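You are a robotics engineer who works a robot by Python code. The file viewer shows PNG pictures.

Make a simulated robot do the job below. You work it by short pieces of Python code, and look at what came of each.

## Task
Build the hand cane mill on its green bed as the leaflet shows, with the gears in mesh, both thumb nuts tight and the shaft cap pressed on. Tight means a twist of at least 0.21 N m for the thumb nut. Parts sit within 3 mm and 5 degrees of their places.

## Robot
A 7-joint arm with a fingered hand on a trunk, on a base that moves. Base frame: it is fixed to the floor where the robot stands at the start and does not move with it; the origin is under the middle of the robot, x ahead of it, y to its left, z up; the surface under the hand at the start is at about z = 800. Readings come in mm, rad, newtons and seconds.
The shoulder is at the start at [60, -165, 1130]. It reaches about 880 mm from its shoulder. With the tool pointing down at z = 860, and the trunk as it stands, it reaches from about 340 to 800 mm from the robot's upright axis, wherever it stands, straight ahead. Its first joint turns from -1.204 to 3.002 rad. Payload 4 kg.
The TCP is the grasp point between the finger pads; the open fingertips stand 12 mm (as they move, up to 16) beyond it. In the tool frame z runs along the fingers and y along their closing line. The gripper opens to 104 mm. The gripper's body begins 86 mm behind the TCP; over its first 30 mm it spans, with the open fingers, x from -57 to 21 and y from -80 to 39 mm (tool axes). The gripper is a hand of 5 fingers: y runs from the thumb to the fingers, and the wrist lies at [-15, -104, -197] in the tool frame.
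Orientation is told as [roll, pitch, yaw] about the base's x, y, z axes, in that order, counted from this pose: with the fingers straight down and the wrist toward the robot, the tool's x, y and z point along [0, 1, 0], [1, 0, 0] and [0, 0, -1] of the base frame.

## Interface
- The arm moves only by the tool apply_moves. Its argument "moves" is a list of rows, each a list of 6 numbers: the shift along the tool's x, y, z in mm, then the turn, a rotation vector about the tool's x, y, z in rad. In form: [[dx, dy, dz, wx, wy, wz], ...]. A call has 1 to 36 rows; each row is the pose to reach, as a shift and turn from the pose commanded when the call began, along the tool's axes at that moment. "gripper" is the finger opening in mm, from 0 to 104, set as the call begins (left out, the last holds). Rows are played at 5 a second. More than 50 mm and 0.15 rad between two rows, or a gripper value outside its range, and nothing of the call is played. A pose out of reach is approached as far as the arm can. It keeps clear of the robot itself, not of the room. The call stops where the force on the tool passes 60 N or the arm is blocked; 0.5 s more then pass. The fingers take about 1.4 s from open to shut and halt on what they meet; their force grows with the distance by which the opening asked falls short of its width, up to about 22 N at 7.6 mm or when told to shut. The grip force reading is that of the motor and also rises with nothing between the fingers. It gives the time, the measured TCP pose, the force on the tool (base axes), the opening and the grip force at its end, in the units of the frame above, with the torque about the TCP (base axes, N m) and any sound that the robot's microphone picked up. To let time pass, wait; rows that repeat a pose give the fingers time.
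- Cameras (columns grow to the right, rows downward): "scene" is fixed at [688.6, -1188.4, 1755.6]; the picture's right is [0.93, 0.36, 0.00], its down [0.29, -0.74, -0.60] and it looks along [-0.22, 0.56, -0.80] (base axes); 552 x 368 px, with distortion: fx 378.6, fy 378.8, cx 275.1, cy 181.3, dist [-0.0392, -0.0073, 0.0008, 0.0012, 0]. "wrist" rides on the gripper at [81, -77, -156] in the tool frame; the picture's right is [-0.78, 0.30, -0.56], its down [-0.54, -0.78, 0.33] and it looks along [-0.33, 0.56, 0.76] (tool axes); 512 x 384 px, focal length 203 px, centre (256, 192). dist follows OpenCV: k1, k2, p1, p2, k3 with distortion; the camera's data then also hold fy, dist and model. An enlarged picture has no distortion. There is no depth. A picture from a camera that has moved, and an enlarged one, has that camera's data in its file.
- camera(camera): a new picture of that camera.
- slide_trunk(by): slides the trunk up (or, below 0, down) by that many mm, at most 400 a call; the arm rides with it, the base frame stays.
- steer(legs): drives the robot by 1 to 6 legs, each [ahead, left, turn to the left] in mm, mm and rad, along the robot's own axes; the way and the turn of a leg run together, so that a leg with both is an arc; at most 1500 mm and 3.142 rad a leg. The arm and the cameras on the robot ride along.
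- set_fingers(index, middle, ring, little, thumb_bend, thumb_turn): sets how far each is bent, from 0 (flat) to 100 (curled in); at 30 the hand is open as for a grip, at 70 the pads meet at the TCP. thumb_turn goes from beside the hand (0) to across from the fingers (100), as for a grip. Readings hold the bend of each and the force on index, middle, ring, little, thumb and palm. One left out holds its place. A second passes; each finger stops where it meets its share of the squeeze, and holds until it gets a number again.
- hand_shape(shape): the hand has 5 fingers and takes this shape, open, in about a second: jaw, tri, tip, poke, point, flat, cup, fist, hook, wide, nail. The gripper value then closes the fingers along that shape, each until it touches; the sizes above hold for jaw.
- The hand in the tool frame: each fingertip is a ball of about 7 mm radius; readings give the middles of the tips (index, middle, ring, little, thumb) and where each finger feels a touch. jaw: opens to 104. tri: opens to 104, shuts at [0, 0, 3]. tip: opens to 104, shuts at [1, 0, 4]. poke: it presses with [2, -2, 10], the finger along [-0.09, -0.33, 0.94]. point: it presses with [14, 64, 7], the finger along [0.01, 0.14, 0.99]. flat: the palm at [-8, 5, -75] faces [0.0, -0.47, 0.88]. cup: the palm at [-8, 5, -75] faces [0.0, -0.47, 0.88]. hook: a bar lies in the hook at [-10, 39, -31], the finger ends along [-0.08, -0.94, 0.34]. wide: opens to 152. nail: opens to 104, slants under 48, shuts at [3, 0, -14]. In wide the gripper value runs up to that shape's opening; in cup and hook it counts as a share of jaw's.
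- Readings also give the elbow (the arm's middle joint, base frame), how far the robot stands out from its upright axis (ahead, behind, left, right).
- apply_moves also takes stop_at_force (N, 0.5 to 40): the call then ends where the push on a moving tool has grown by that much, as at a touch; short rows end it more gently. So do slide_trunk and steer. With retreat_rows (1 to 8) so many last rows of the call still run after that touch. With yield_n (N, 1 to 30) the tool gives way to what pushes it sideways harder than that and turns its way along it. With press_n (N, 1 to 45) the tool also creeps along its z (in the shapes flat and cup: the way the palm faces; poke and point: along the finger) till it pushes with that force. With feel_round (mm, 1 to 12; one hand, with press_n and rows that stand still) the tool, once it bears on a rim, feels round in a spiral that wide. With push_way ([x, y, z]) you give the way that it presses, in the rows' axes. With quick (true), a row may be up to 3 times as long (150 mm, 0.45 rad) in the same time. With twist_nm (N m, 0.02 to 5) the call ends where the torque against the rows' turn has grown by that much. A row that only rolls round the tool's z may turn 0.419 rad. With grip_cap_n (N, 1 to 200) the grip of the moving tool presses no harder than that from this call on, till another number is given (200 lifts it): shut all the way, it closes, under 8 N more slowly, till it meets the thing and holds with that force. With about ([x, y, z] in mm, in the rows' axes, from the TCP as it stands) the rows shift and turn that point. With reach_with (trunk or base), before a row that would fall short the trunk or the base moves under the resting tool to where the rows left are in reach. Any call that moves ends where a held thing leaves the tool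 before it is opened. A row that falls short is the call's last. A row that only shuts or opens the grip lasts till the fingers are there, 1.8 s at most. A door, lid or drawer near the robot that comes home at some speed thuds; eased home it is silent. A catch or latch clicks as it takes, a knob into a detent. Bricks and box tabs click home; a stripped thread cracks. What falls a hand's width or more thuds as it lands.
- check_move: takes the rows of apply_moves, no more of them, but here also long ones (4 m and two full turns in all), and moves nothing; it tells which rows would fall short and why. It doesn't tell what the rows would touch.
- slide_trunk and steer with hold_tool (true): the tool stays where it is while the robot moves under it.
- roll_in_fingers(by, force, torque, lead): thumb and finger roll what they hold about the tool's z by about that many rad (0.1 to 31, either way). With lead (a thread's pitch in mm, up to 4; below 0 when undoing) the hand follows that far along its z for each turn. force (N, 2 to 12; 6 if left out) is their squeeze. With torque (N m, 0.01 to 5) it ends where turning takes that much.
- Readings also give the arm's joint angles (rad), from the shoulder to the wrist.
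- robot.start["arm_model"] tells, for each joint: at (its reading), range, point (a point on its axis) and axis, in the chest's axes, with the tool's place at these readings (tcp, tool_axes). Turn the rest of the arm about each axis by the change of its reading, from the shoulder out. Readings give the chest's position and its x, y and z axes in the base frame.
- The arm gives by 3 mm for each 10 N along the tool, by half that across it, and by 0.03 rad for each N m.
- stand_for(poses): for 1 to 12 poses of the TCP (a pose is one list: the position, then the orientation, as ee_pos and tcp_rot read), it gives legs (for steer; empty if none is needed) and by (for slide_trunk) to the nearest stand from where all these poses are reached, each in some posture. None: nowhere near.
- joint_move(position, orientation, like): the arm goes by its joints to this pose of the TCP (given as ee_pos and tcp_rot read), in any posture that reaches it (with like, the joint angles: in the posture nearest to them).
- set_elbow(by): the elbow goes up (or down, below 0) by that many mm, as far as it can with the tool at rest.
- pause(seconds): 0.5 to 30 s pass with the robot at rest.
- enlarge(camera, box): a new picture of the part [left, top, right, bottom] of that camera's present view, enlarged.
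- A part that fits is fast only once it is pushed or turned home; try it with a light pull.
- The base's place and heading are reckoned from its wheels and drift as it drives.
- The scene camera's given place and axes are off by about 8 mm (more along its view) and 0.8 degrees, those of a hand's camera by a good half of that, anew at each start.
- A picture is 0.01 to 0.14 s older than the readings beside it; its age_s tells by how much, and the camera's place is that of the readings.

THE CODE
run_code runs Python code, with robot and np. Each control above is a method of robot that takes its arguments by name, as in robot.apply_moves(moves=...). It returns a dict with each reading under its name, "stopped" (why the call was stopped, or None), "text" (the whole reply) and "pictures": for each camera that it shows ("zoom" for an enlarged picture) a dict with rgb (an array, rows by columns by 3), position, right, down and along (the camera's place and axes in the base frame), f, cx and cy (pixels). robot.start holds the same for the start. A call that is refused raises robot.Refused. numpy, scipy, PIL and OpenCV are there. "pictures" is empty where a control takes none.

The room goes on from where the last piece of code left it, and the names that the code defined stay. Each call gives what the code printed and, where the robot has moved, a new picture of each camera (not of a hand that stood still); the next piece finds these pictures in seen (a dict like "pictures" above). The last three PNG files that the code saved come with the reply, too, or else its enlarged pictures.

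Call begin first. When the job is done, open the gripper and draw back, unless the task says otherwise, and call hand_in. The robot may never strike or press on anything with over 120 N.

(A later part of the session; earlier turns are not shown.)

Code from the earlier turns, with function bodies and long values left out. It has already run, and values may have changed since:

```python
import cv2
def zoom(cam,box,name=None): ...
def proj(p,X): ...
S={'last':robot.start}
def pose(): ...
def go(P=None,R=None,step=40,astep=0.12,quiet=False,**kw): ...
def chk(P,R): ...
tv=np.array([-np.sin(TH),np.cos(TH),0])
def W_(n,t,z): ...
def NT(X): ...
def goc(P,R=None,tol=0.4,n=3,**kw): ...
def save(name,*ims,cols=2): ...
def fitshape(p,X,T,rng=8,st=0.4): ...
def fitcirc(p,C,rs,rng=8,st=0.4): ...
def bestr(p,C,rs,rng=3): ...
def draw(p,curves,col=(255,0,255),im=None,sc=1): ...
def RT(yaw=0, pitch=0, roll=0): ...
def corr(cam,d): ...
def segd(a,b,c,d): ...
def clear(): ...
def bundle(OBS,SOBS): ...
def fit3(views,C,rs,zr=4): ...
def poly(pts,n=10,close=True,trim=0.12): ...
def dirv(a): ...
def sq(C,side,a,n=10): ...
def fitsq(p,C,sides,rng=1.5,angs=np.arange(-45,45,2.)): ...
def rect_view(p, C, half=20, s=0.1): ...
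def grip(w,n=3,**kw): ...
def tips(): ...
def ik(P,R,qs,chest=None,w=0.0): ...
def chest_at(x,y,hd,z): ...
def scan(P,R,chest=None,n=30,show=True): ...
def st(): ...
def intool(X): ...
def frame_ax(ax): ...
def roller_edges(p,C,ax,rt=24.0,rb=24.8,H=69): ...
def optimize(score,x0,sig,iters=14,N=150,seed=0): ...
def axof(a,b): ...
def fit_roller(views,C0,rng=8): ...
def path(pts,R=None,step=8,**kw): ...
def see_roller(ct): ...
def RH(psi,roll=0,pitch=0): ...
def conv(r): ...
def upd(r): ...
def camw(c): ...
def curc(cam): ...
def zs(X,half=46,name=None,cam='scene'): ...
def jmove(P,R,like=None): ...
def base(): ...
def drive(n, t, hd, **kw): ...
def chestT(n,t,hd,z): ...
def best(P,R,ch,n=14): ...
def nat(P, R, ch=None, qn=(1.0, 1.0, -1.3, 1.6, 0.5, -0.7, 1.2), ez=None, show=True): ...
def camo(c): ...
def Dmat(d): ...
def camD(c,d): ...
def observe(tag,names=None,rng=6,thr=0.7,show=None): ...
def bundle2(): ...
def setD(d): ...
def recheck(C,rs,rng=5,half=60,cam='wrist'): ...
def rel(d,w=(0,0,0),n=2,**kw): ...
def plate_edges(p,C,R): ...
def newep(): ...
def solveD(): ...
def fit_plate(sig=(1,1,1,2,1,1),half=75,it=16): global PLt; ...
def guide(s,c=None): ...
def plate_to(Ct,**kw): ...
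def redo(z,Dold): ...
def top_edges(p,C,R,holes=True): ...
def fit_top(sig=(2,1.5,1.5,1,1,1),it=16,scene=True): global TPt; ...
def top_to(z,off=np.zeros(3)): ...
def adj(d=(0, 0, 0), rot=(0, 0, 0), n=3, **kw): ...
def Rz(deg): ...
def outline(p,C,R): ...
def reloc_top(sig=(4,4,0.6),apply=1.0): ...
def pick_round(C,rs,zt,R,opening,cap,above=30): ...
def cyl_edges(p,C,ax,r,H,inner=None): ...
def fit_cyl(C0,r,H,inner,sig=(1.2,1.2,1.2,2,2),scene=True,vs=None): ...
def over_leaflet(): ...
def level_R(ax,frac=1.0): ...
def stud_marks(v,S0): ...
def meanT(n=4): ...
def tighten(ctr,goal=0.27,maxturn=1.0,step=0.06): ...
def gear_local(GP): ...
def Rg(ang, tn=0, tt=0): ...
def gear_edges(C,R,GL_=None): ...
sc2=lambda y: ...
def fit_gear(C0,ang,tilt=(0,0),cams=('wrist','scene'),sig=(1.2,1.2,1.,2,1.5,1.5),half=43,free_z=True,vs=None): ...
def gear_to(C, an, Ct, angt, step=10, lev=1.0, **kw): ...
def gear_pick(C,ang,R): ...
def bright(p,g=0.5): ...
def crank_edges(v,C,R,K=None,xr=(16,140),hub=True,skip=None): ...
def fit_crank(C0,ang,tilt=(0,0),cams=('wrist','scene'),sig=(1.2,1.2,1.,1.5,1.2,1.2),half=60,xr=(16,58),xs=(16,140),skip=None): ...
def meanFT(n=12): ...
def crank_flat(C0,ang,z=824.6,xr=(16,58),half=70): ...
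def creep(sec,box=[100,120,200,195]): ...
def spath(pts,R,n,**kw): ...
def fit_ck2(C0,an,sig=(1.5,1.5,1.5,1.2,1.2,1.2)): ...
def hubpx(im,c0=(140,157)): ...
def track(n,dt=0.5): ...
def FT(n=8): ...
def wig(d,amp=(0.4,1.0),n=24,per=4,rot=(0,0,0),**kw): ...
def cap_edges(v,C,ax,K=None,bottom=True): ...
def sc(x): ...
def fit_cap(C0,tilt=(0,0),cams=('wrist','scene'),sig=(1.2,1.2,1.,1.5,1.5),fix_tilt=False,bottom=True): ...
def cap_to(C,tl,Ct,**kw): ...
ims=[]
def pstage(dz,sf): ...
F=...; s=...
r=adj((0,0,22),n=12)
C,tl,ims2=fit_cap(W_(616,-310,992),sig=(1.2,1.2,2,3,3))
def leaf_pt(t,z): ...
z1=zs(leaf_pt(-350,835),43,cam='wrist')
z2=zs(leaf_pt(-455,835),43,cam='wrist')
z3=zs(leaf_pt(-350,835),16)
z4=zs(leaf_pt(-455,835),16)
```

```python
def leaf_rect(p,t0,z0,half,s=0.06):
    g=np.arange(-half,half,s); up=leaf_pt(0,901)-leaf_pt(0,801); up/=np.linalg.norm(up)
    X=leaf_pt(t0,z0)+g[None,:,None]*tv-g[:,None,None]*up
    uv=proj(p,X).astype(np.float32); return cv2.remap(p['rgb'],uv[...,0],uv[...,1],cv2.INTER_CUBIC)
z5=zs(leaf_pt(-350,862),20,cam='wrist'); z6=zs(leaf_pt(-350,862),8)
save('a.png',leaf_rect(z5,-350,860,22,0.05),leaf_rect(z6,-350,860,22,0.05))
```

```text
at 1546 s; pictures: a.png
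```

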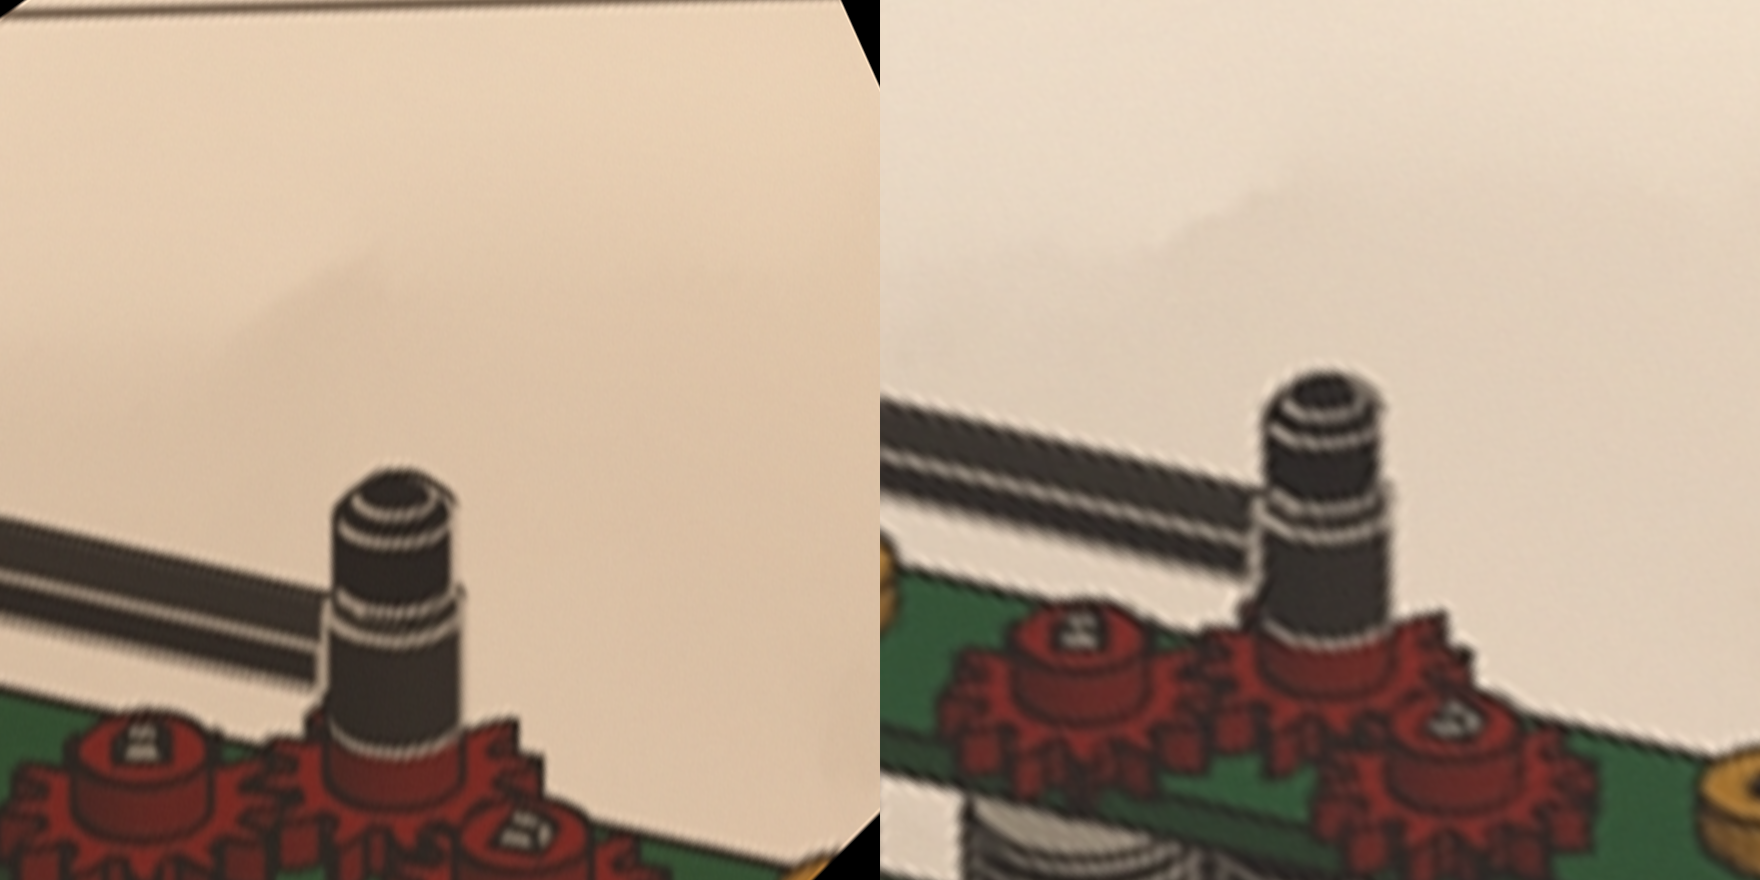

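```python
go(W_(616,-330,1065),RH(8),step=20); r=upd(robot.hand_shape(shape='tri')); grip(36,5)
R=RH(8); CT=W_(616.4,-310.2,992.8)
goc(CT+[0,0,25]-R@[0.3,0.3,0],R,tol=0.8,step=15)
goc(CT-R@[0.3,0.3,-4.8],R,tol=0.7,stop_at_force=3); upd(robot.pause(seconds=0.5))
C,tl,ims=fit_cap(CT,fix_tilt=True,sig=(1,1,1,1,1)); save('a.png',*ims)
```

```text
t 1547.6 pos [451.8, -532.6, 1062.8] rot [0.003, 0.005, -0.2471] F [0.4, 0.1, 0.1] T [0.0, 0.01, -0.01] w 0.0 gf 0.1 ff [0.0, 0.0, 0.0, 0.0, 0.0, 0.0] stop None
t 1550.9 pos [451.8, -533.1, 1063.0] rot [0.0, 0.004, -0.2491] F [0.2, -0.2, 0.2] T [0.0, 0.04, -0.01] w 36.0 gf 0.0 ff [0.1, 0.1, 0.2, 0.1, 0.1, 0.0] stop None
t 1553.8 pos [459.5, -517.8, 1017.7] rot [-0.002, 0.007, -0.2391] F [-1.2, 0.3, 0.6] T [0.01, 0.0, 0.0] w 36.0 gf 0.1 ff [0.0, 0.0, 0.0, 0.1, 0.0, 0.0] stop None
t 1557.2 pos [458.5, -515.9, 986.5] rot [0.008, 0.003, -0.2381] F [0.4, 0.0, 0.0] T [0.01, 0.0, 0.02] w 36.0 gf 0.2 ff [0.1, 0.0, 0.0, 0.1, 0.1, 0.0] stop None
top [ 616.8 -311.1  993.4] tilt n,t [0. 0.] scene off [-0.8 -0.2  0.4] score 0.97 in tool [-0.7  0.1 -6.7] bottom [ 616.8 -311.1  973.4]
at 1558 s; pictures: scene, wrist, a.png
```

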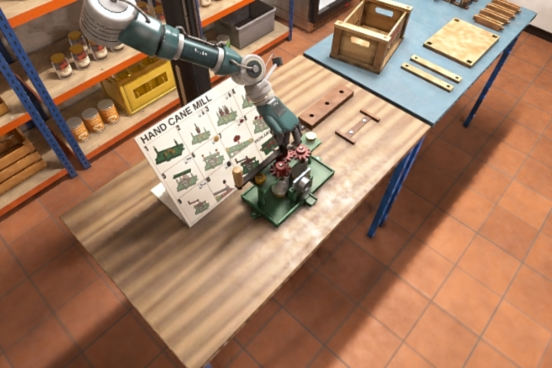

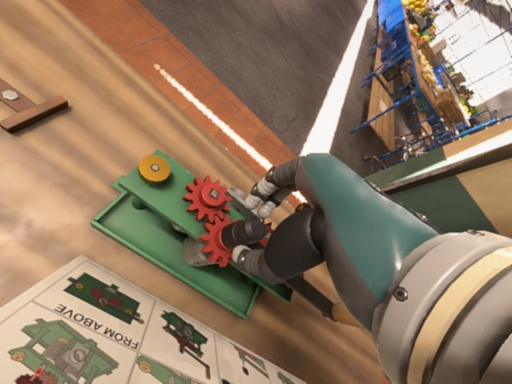

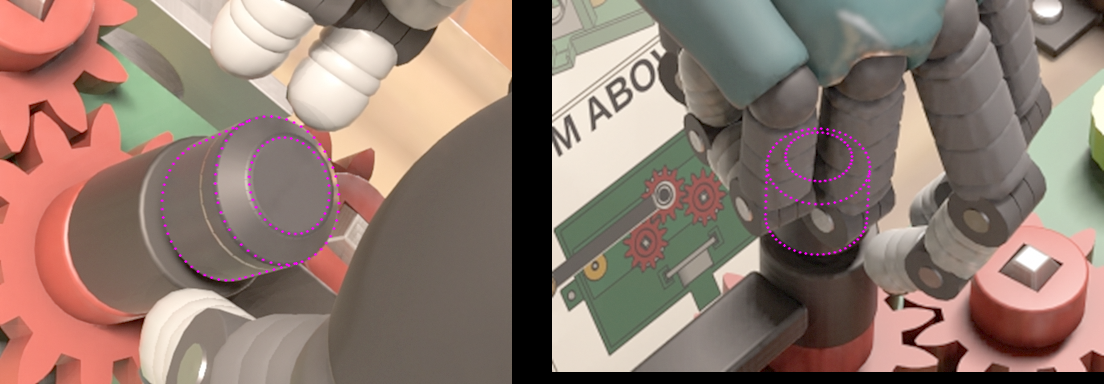

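```python
r=grip(0,6,grip_cap_n=12); print(r['fingertips'],r.get('touch')); F0,_=FT(2)
b0=bright(zoom('wrist',[200,200,290,268]),0.7)
r=adj((0,0,5),n=10,stop_at_force=3.5); print([l for l in r['text'].split('\n') if 'sound' in l]); F1,_=FT(2); print(NT(pose()[0]))
b1=bright(zoom('wrist',[200,200,290,268]),0.7)
save('a.png',b0,b1)
```

```text
t 1559.9 pos [458.3, -516.0, 986.3] rot [0.008, 0.001, -0.2381] F [-0.7, 0.0, 0.2] T [0.01, 0.0, -0.01] w 16.2 gf 8.1 ff [3.6, 3.8, 0.1, 0.0, 7.8, 0.0] stop None
[[8.8, 12.0, 4.6], [-8.1, 14.7, 3.8], [-25.5, -6.6, -64.3], [-35.7, -6.8, -68.2], [0.8, -16.6, 3.4]] [[5.8, 8.0, 2.6], [-6.0, 10.6, 4.3], None, None, [0.2, -12.1, 2.1]]
F n,t,z [-0.78, -0.36, 0.11] T n,t,z [-0.002, -0.022, 0.005] [3.5, 3.9, 0.0, 0.0, 7.8, 0.0]
t 1562.5 pos [458.6, -515.5, 986.5] rot [0.008, 0.001, -0.2381] F [-1.9, -0.8, 0.8] T [0.0, -0.02, 0.01] w 15.7 gf 11.5 ff [4.4, 5.0, 0.0, 0.1, 10.2, 0.0] stop stopped in row 5: the force on the tool changed by as much as was asked; the commanded pose now lies on the row's line, as far along as the tool got
[]
F n,t,z [-0.75, -2.03, 0.11] T n,t,z [-0.012, -0.01, 0.03] [3.4, 4.4, 0.0, 0.1, 8.6, 0.0]
[ 615.6 -311.   986.5]
at 1564 s; pictures: scene, wrist, a.png
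```

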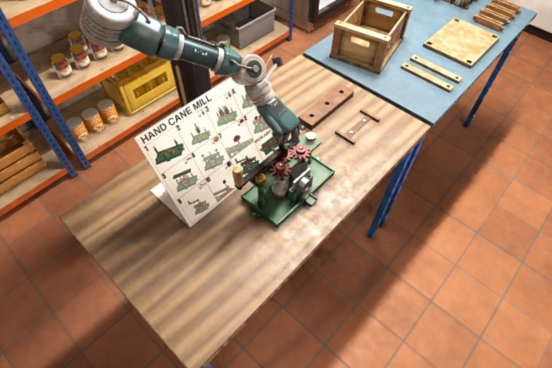

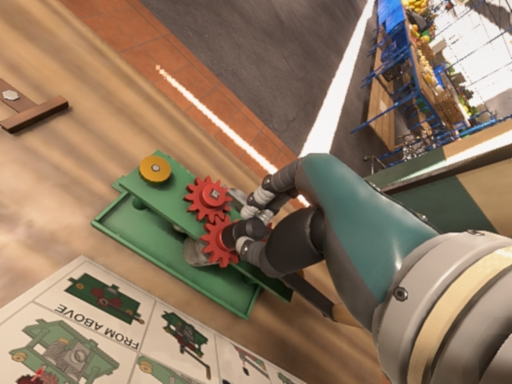

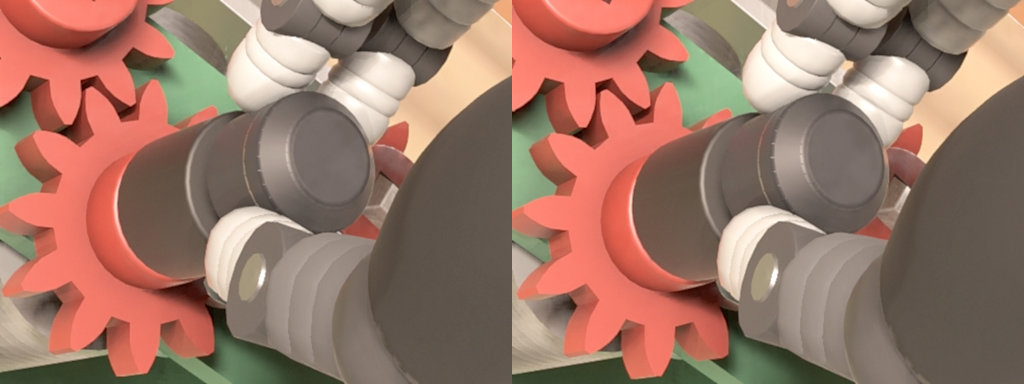

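```python
for i in range(5):
    r=adj((-0.1,-0.2 if i==0 else 0,0.9),n=2); F1,_=FT(2); print('   z',round(pose()[0][2],1),[l for l in r['text'].split('\n') if 'sound' in l])
    if F1[2]<-3: break
b1=bright(zoom('wrist',[200,200,290,268]),0.7)
save('a.png',b0,b1)
```

```text
t 1564.6 pos [456.8, -516.2, 986.8] rot [0.008, 0.001, -0.2381] F [-0.2, -1.0, -2.7] T [0.0, -0.06, -0.01] w 15.8 gf 11.8 ff [5.2, 5.9, 0.0, 0.1, 10.3, 0.0] stop None
F n,t,z [0.03, -0.68, -2.58] T n,t,z [0.002, -0.032, 0.025] [5.3, 6.1, 0.1, 0.0, 10.8, 0.0]
   z 987.1 []
t 1566.3 pos [458.0, -516.1, 987.1] rot [0.008, 0.001, -0.2381] F [-1.0, -1.0, -2.8] T [-0.03, -0.04, 0.03] w 15.2 gf 11.7 ff [5.3, 6.0, 0.1, 0.1, 10.9, 0.0] stop None
F n,t,z [0.01, -1.04, -2.28] T n,t,z [-0.023, -0.009, 0.005] [5.2, 6.1, 0.0, 0.1, 10.9, 0.0]
   z 987.1 []
t 1568.0 pos [457.7, -516.4, 987.5] rot [0.008, 0.001, -0.2381] F [-0.1, 0.4, -5.8] T [-0.04, -0.06, 0.02] w 14.7 gf 12.2 ff [5.5, 5.7, 0.0, 0.1, 10.8, 0.0] stop None
F n,t,z [-0.3, 0.77, -5.12] T n,t,z [0.017, -0.042, 0.01] [5.9, 5.3, 0.0, 0.0, 10.9, 0.0]
   z 987.5 []
at 1569 s; pictures: scene, wrist, a.png
```

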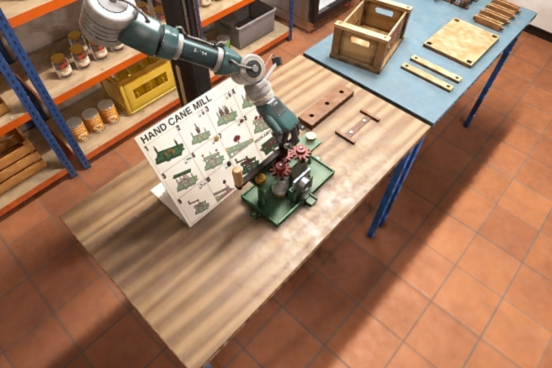

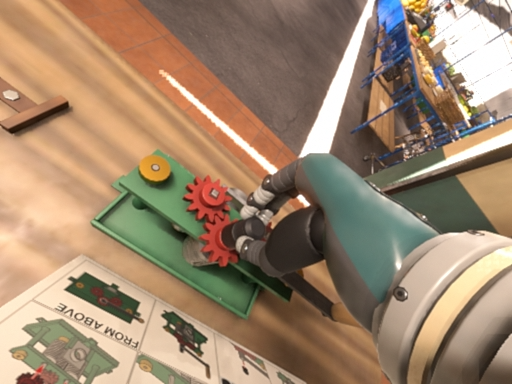

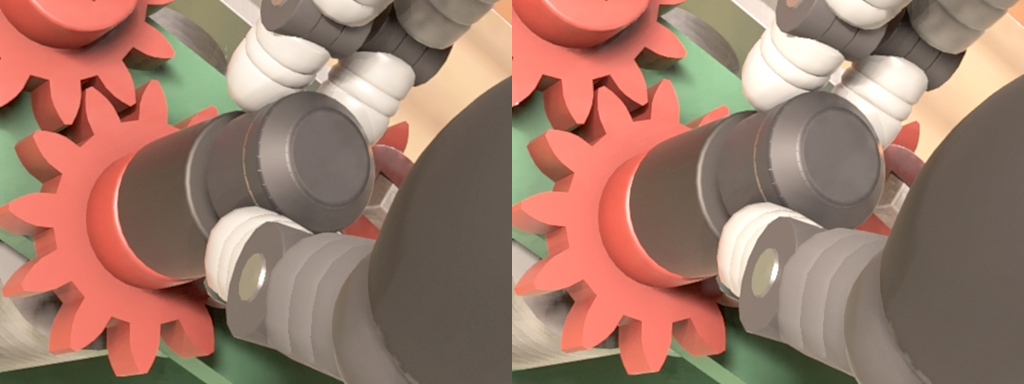

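```python
adj((0,0,-2.2),n=3); FT(1)
grip(38,5)
r=adj((0,0,30),n=6,stop_at_force=3)
path([W_(616,-312,1060),W_(650,-360,1110),W_(670,-385,1120)],RH(5),step=18); st(); upd(robot.pause(seconds=1))
C,tl,i1=fit_cap(W_(616.3,-310.3,992.8),sig=(1,1,1.5,2,2))
Ck,ak,i2=fit_ck2(W_(616.5,-310.6,968.6),(-89.9,0.9,-1.5),sig=(1,1,1,.7,.7,.7))
gi=[]
for c,a in ((W_(645,-266,942.3),8.5),(W_(615.9,-309.7,942.3),-1.3),(W_(646.3,-352,942.3),-5.4)):
    Cg,ag,im=fit_gear(c,a,sig=(.8,.8,.8,2,.7,.7)); gi+=im[:1]
zw=zs(W_(632,-315,930),95,cam='wrist')
save('a.png',*i1,*i2); save('b.png',zw,zs(W_(630,-330,900),60),*gi,cols=3)
```

```text
t 1570.2 pos [458.1, -515.6, 987.1] rot [0.007, 0.001, -0.2381] F [-0.4, 0.5, 0.1] T [-0.02, 0.01, 0.03] w 16.3 gf 8.0 ff [3.7, 4.5, 0.0, 0.1, 7.5, 0.0] stop None
F n,t,z [0.39, 0.57, 0.07] T n,t,z [0.013, -0.059, 0.0] [4.1, 4.6, 0.0, 0.0, 7.5, 0.0]
t 1572.9 pos [457.6, -515.4, 987.5] rot [0.007, 0.002, -0.2381] F [-0.2, -0.2, 0.2] T [0.02, 0.0, -0.01] w 36.2 gf 0.1 ff [0.0, 0.1, 0.0, 0.0, 0.0, 0.0] stop None
t 1574.5 pos [458.0, -515.8, 1015.8] rot [0.007, 0.002, -0.2381] F [0.1, 1.3, 0.9] T [0.02, -0.02, -0.01] w 36.2 gf 0.0 ff [0.0, 0.0, 0.1, 0.0, 0.1, 0.0] stop None
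t 1577.6 pos [480.7, -603.8, 1121.8] rot [-0.002, 0.0, -0.2841] F [0.1, 0.8, -0.4] T [0.02, 0.0, 0.02] w 36.2 gf 0.0 ff [0.2, 0.0, 0.0, 0.1, 0.0, 0.1] stop None
q [1.382, 1.456, -1.6, 1.854, 1.04, -0.859, 0.775] {'fore': 286, 'upper': 327, 'cam': 287, 'elbow': array([ 306., -580., 1389.]), 'chest': 1399.9} []
top [ 616.1 -311.7  995.1] tilt n,t [-0.2 -0.3] scene off [ 1.   0.1 -0.6] score 1.53 in tool [ 76.8 -46.5 126.3] bottom [ 616.2 -311.6  975.1]
hub [ 616.9 -311.8  969.7] ang -89.9 tilt n,t [ 0.4 -2.8] scene off [-0.4 -0.   0.1] score 1.32 in tool [ 76.7 -45.7 151.7] bottom [ 616.5 -310.6  943.5]
hub [ 644.8 -267.1  942.8] ang 8.6 tilt n,t [-0.1  0.3] scene off [0.2 0.4 0.2] score 1.59 in tool [118.7 -13.8 178.5]
hub [ 616.4 -310.9  943.4] ang 0.2 tilt n,t [ 1.9 -0.3] scene off [0.4 0.4 0.1] score 0.92 in tool [ 77.7 -46.1 178. ]
hub [ 646.2 -352.8  942.5] ang -5.2 tilt n,t [0.1 0.2] scene off [-0.1  0.1  0.2] score 1.50 in tool [ 33.2 -20.2 179. ]
at 1579 s; pictures: scene, wrist, a.png, b.png
```

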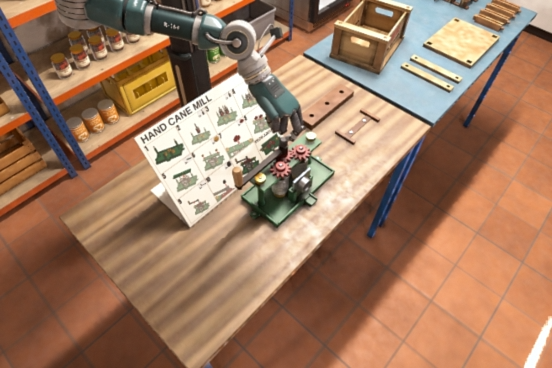

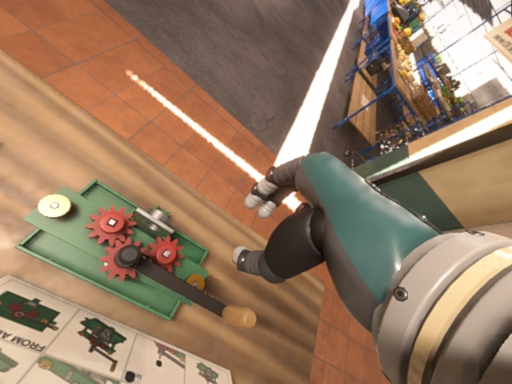

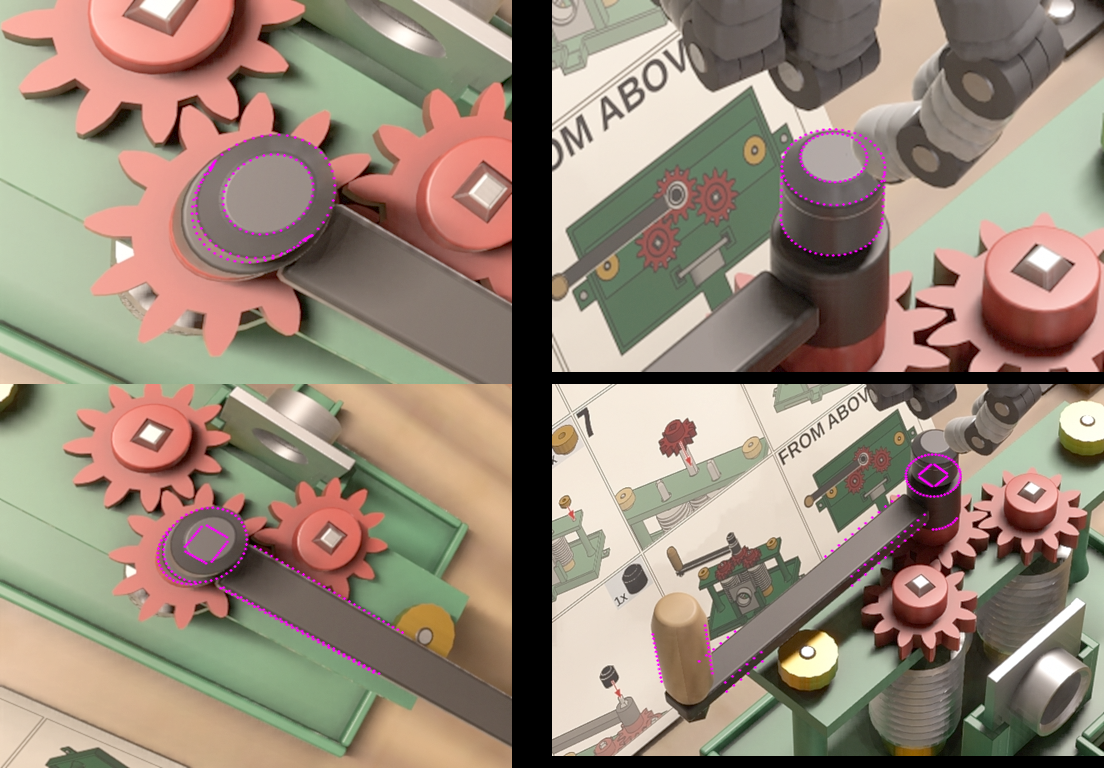

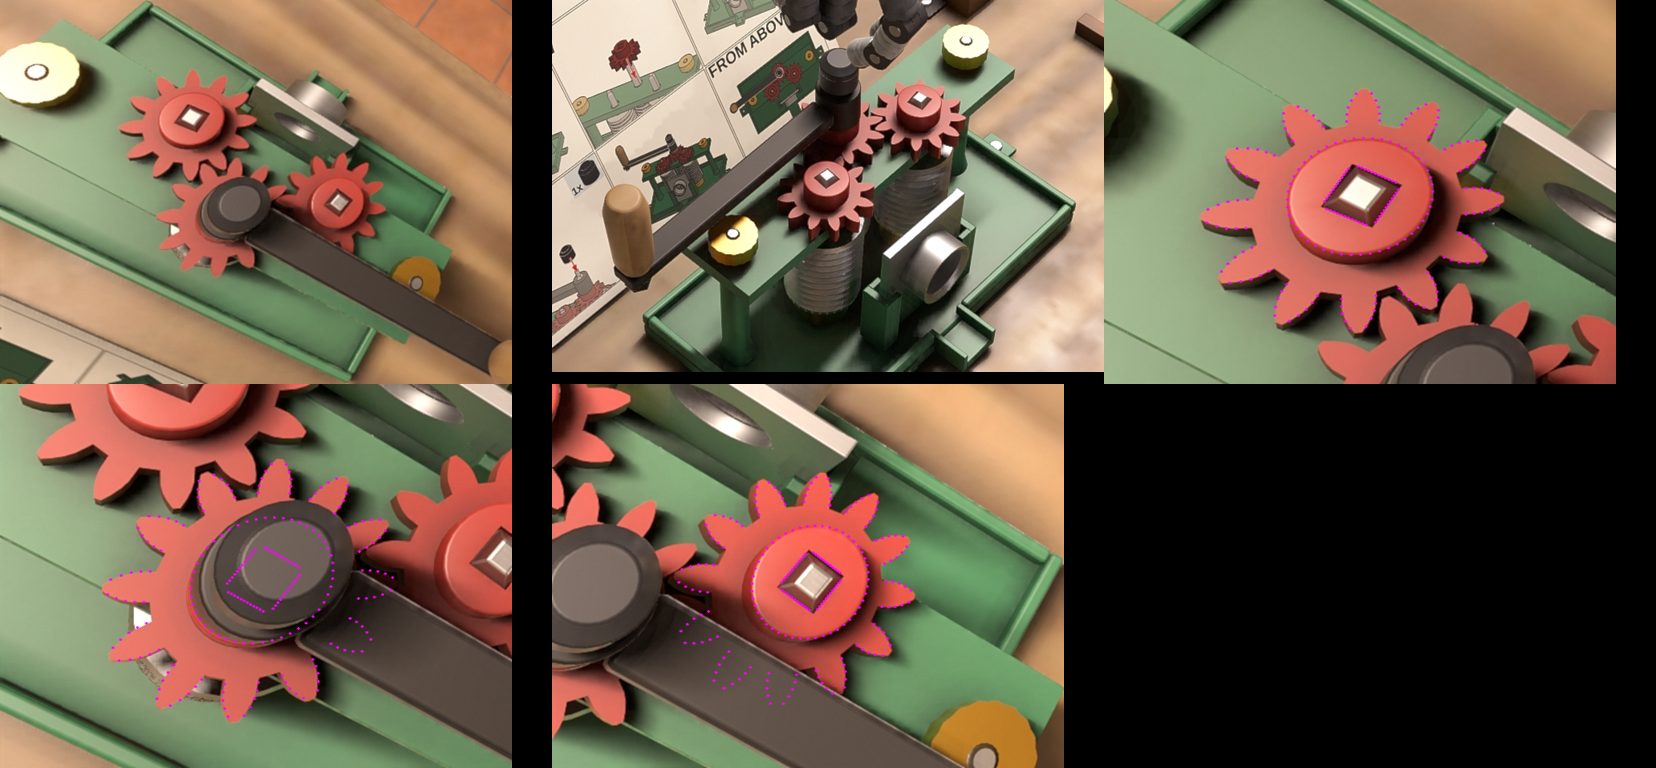

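```python
P=W_(520,-330,1240); print(chk(P,RH(5)))
path([W_(650,-375,1200),P],RH(5),step=25); st()
r=upd(robot.hand_shape(shape='jaw')); r=grip(104,4); r=upd(robot.pause(seconds=3))
now=robot.camera(camera='scene')['pictures']['scene']['rgb']; first=robot.start['pictures']['scene']['rgb']
big=lambda a: cv2.resize(a,None,fx=1.7,fy=1.7,interpolation=cv2.INTER_CUBIC)
d=np.abs(cv2.GaussianBlur(now.astype(np.float32),(0,0),0.8)-cv2.GaussianBlur(first.astype(np.float32),(0,0),0.8)).max(2)
save('a.png',big(first),big(now),big(np.repeat(np.clip(d*4,0,255).astype(np.uint8)[...,None],3,2)))
save('b.png',bright(zoom('scene',[270,143,296,163]),0.6),zoom('scene',[222,128,342,228]),bright(zoom('scene',[283,170,329,216]),0.7))
```

```text
every row is in reach
fingertips at the last pose, as now bent (base frame): [[395.0, -500.0, 1236.0], [389.0, -517.0, 1236.0], [353.0, -522.0, 1296.0], [349.0, -533.0, 1302.0], [341.0, -493.0, 1237.0]]
t 1581.8 pos [363.7, -497.7, 1240.3] rot [-0.003, 0.001, -0.2931] F [-0.6, -0.2, 0.2] T [-0.01, -0.03, 0.01] w 36.2 gf 0.0 ff [0.0, 0.0, 0.0, 0.0, 0.0, 0.0] stop None
q [1.527, 1.696, -1.351, 2.431, 1.187, -1.293, 0.96] {'fore': 353, 'upper': 365, 'cam': 328, 'elbow': array([ 226., -606., 1401.]), 'chest': 1395.9} []
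t 1583.6 pos [363.8, -497.7, 1240.2] rot [-0.003, 0.001, -0.2911] F [0.1, 0.2, 0.4] T [0.0, -0.02, -0.03] w 98.6 gf 0.0 ff [0.0, 0.1, 0.0, 0.0, 0.1, 0.1] stop None
at 1587 s; pictures: scene, wrist, a.png, b.png
```

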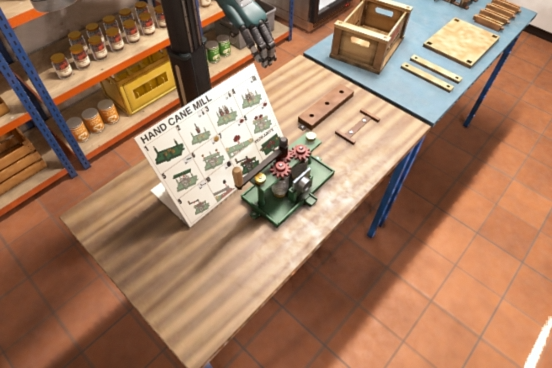

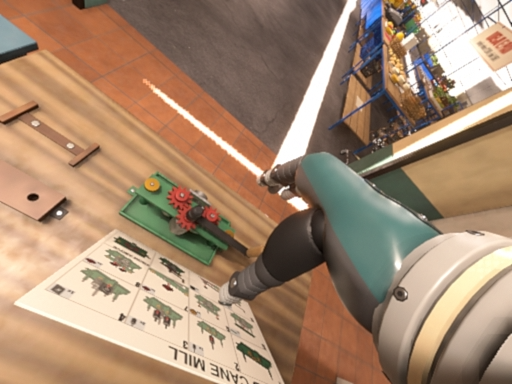

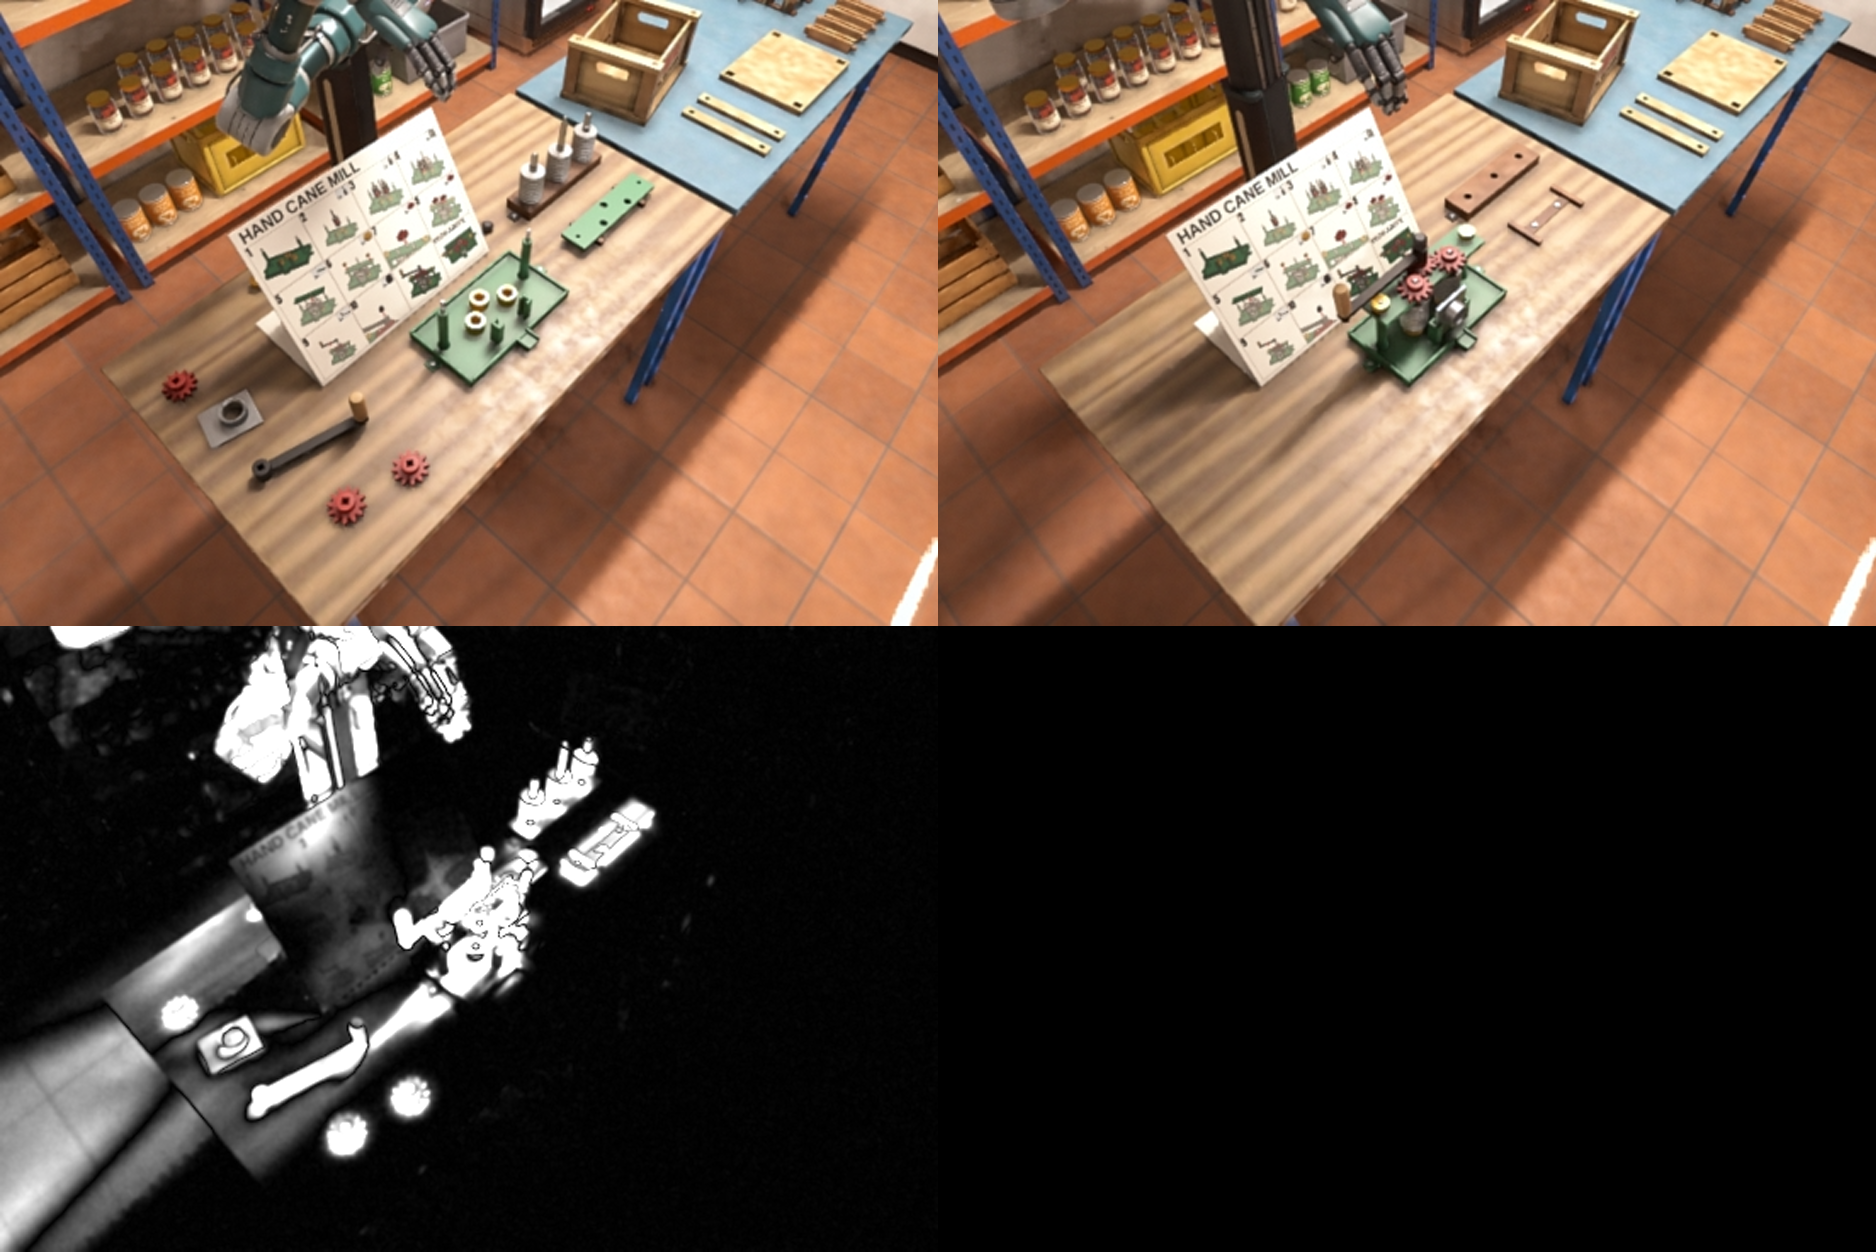

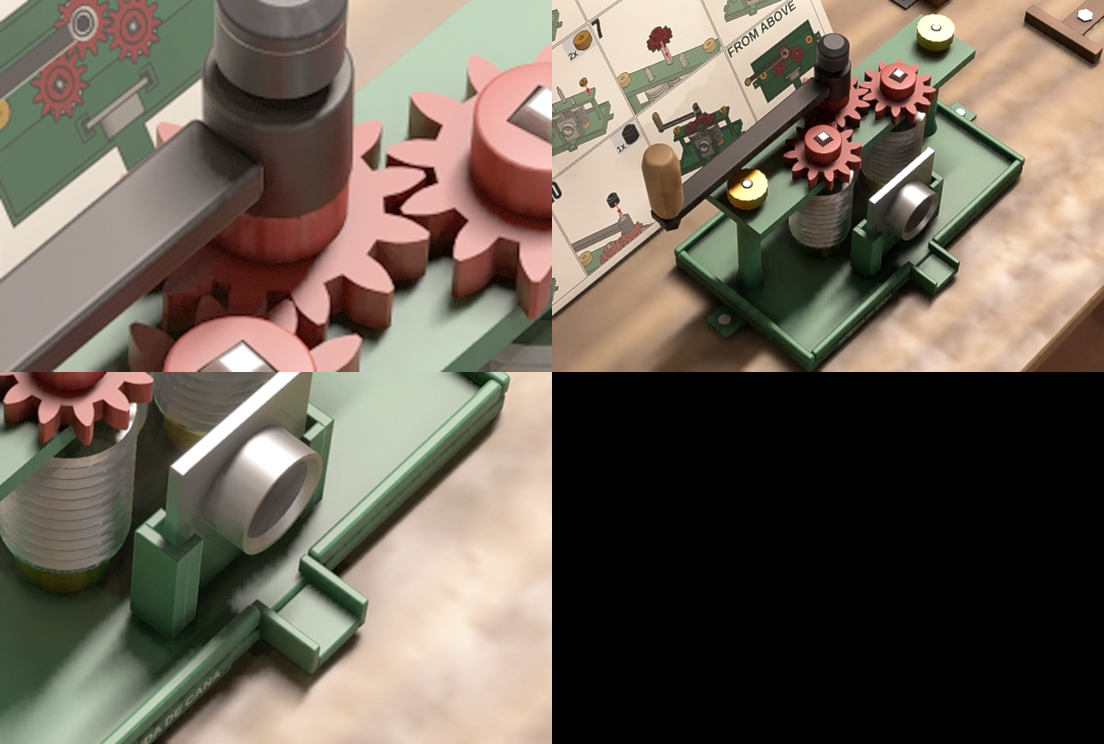

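Request:
hand_in()

```text
Handed in.
```

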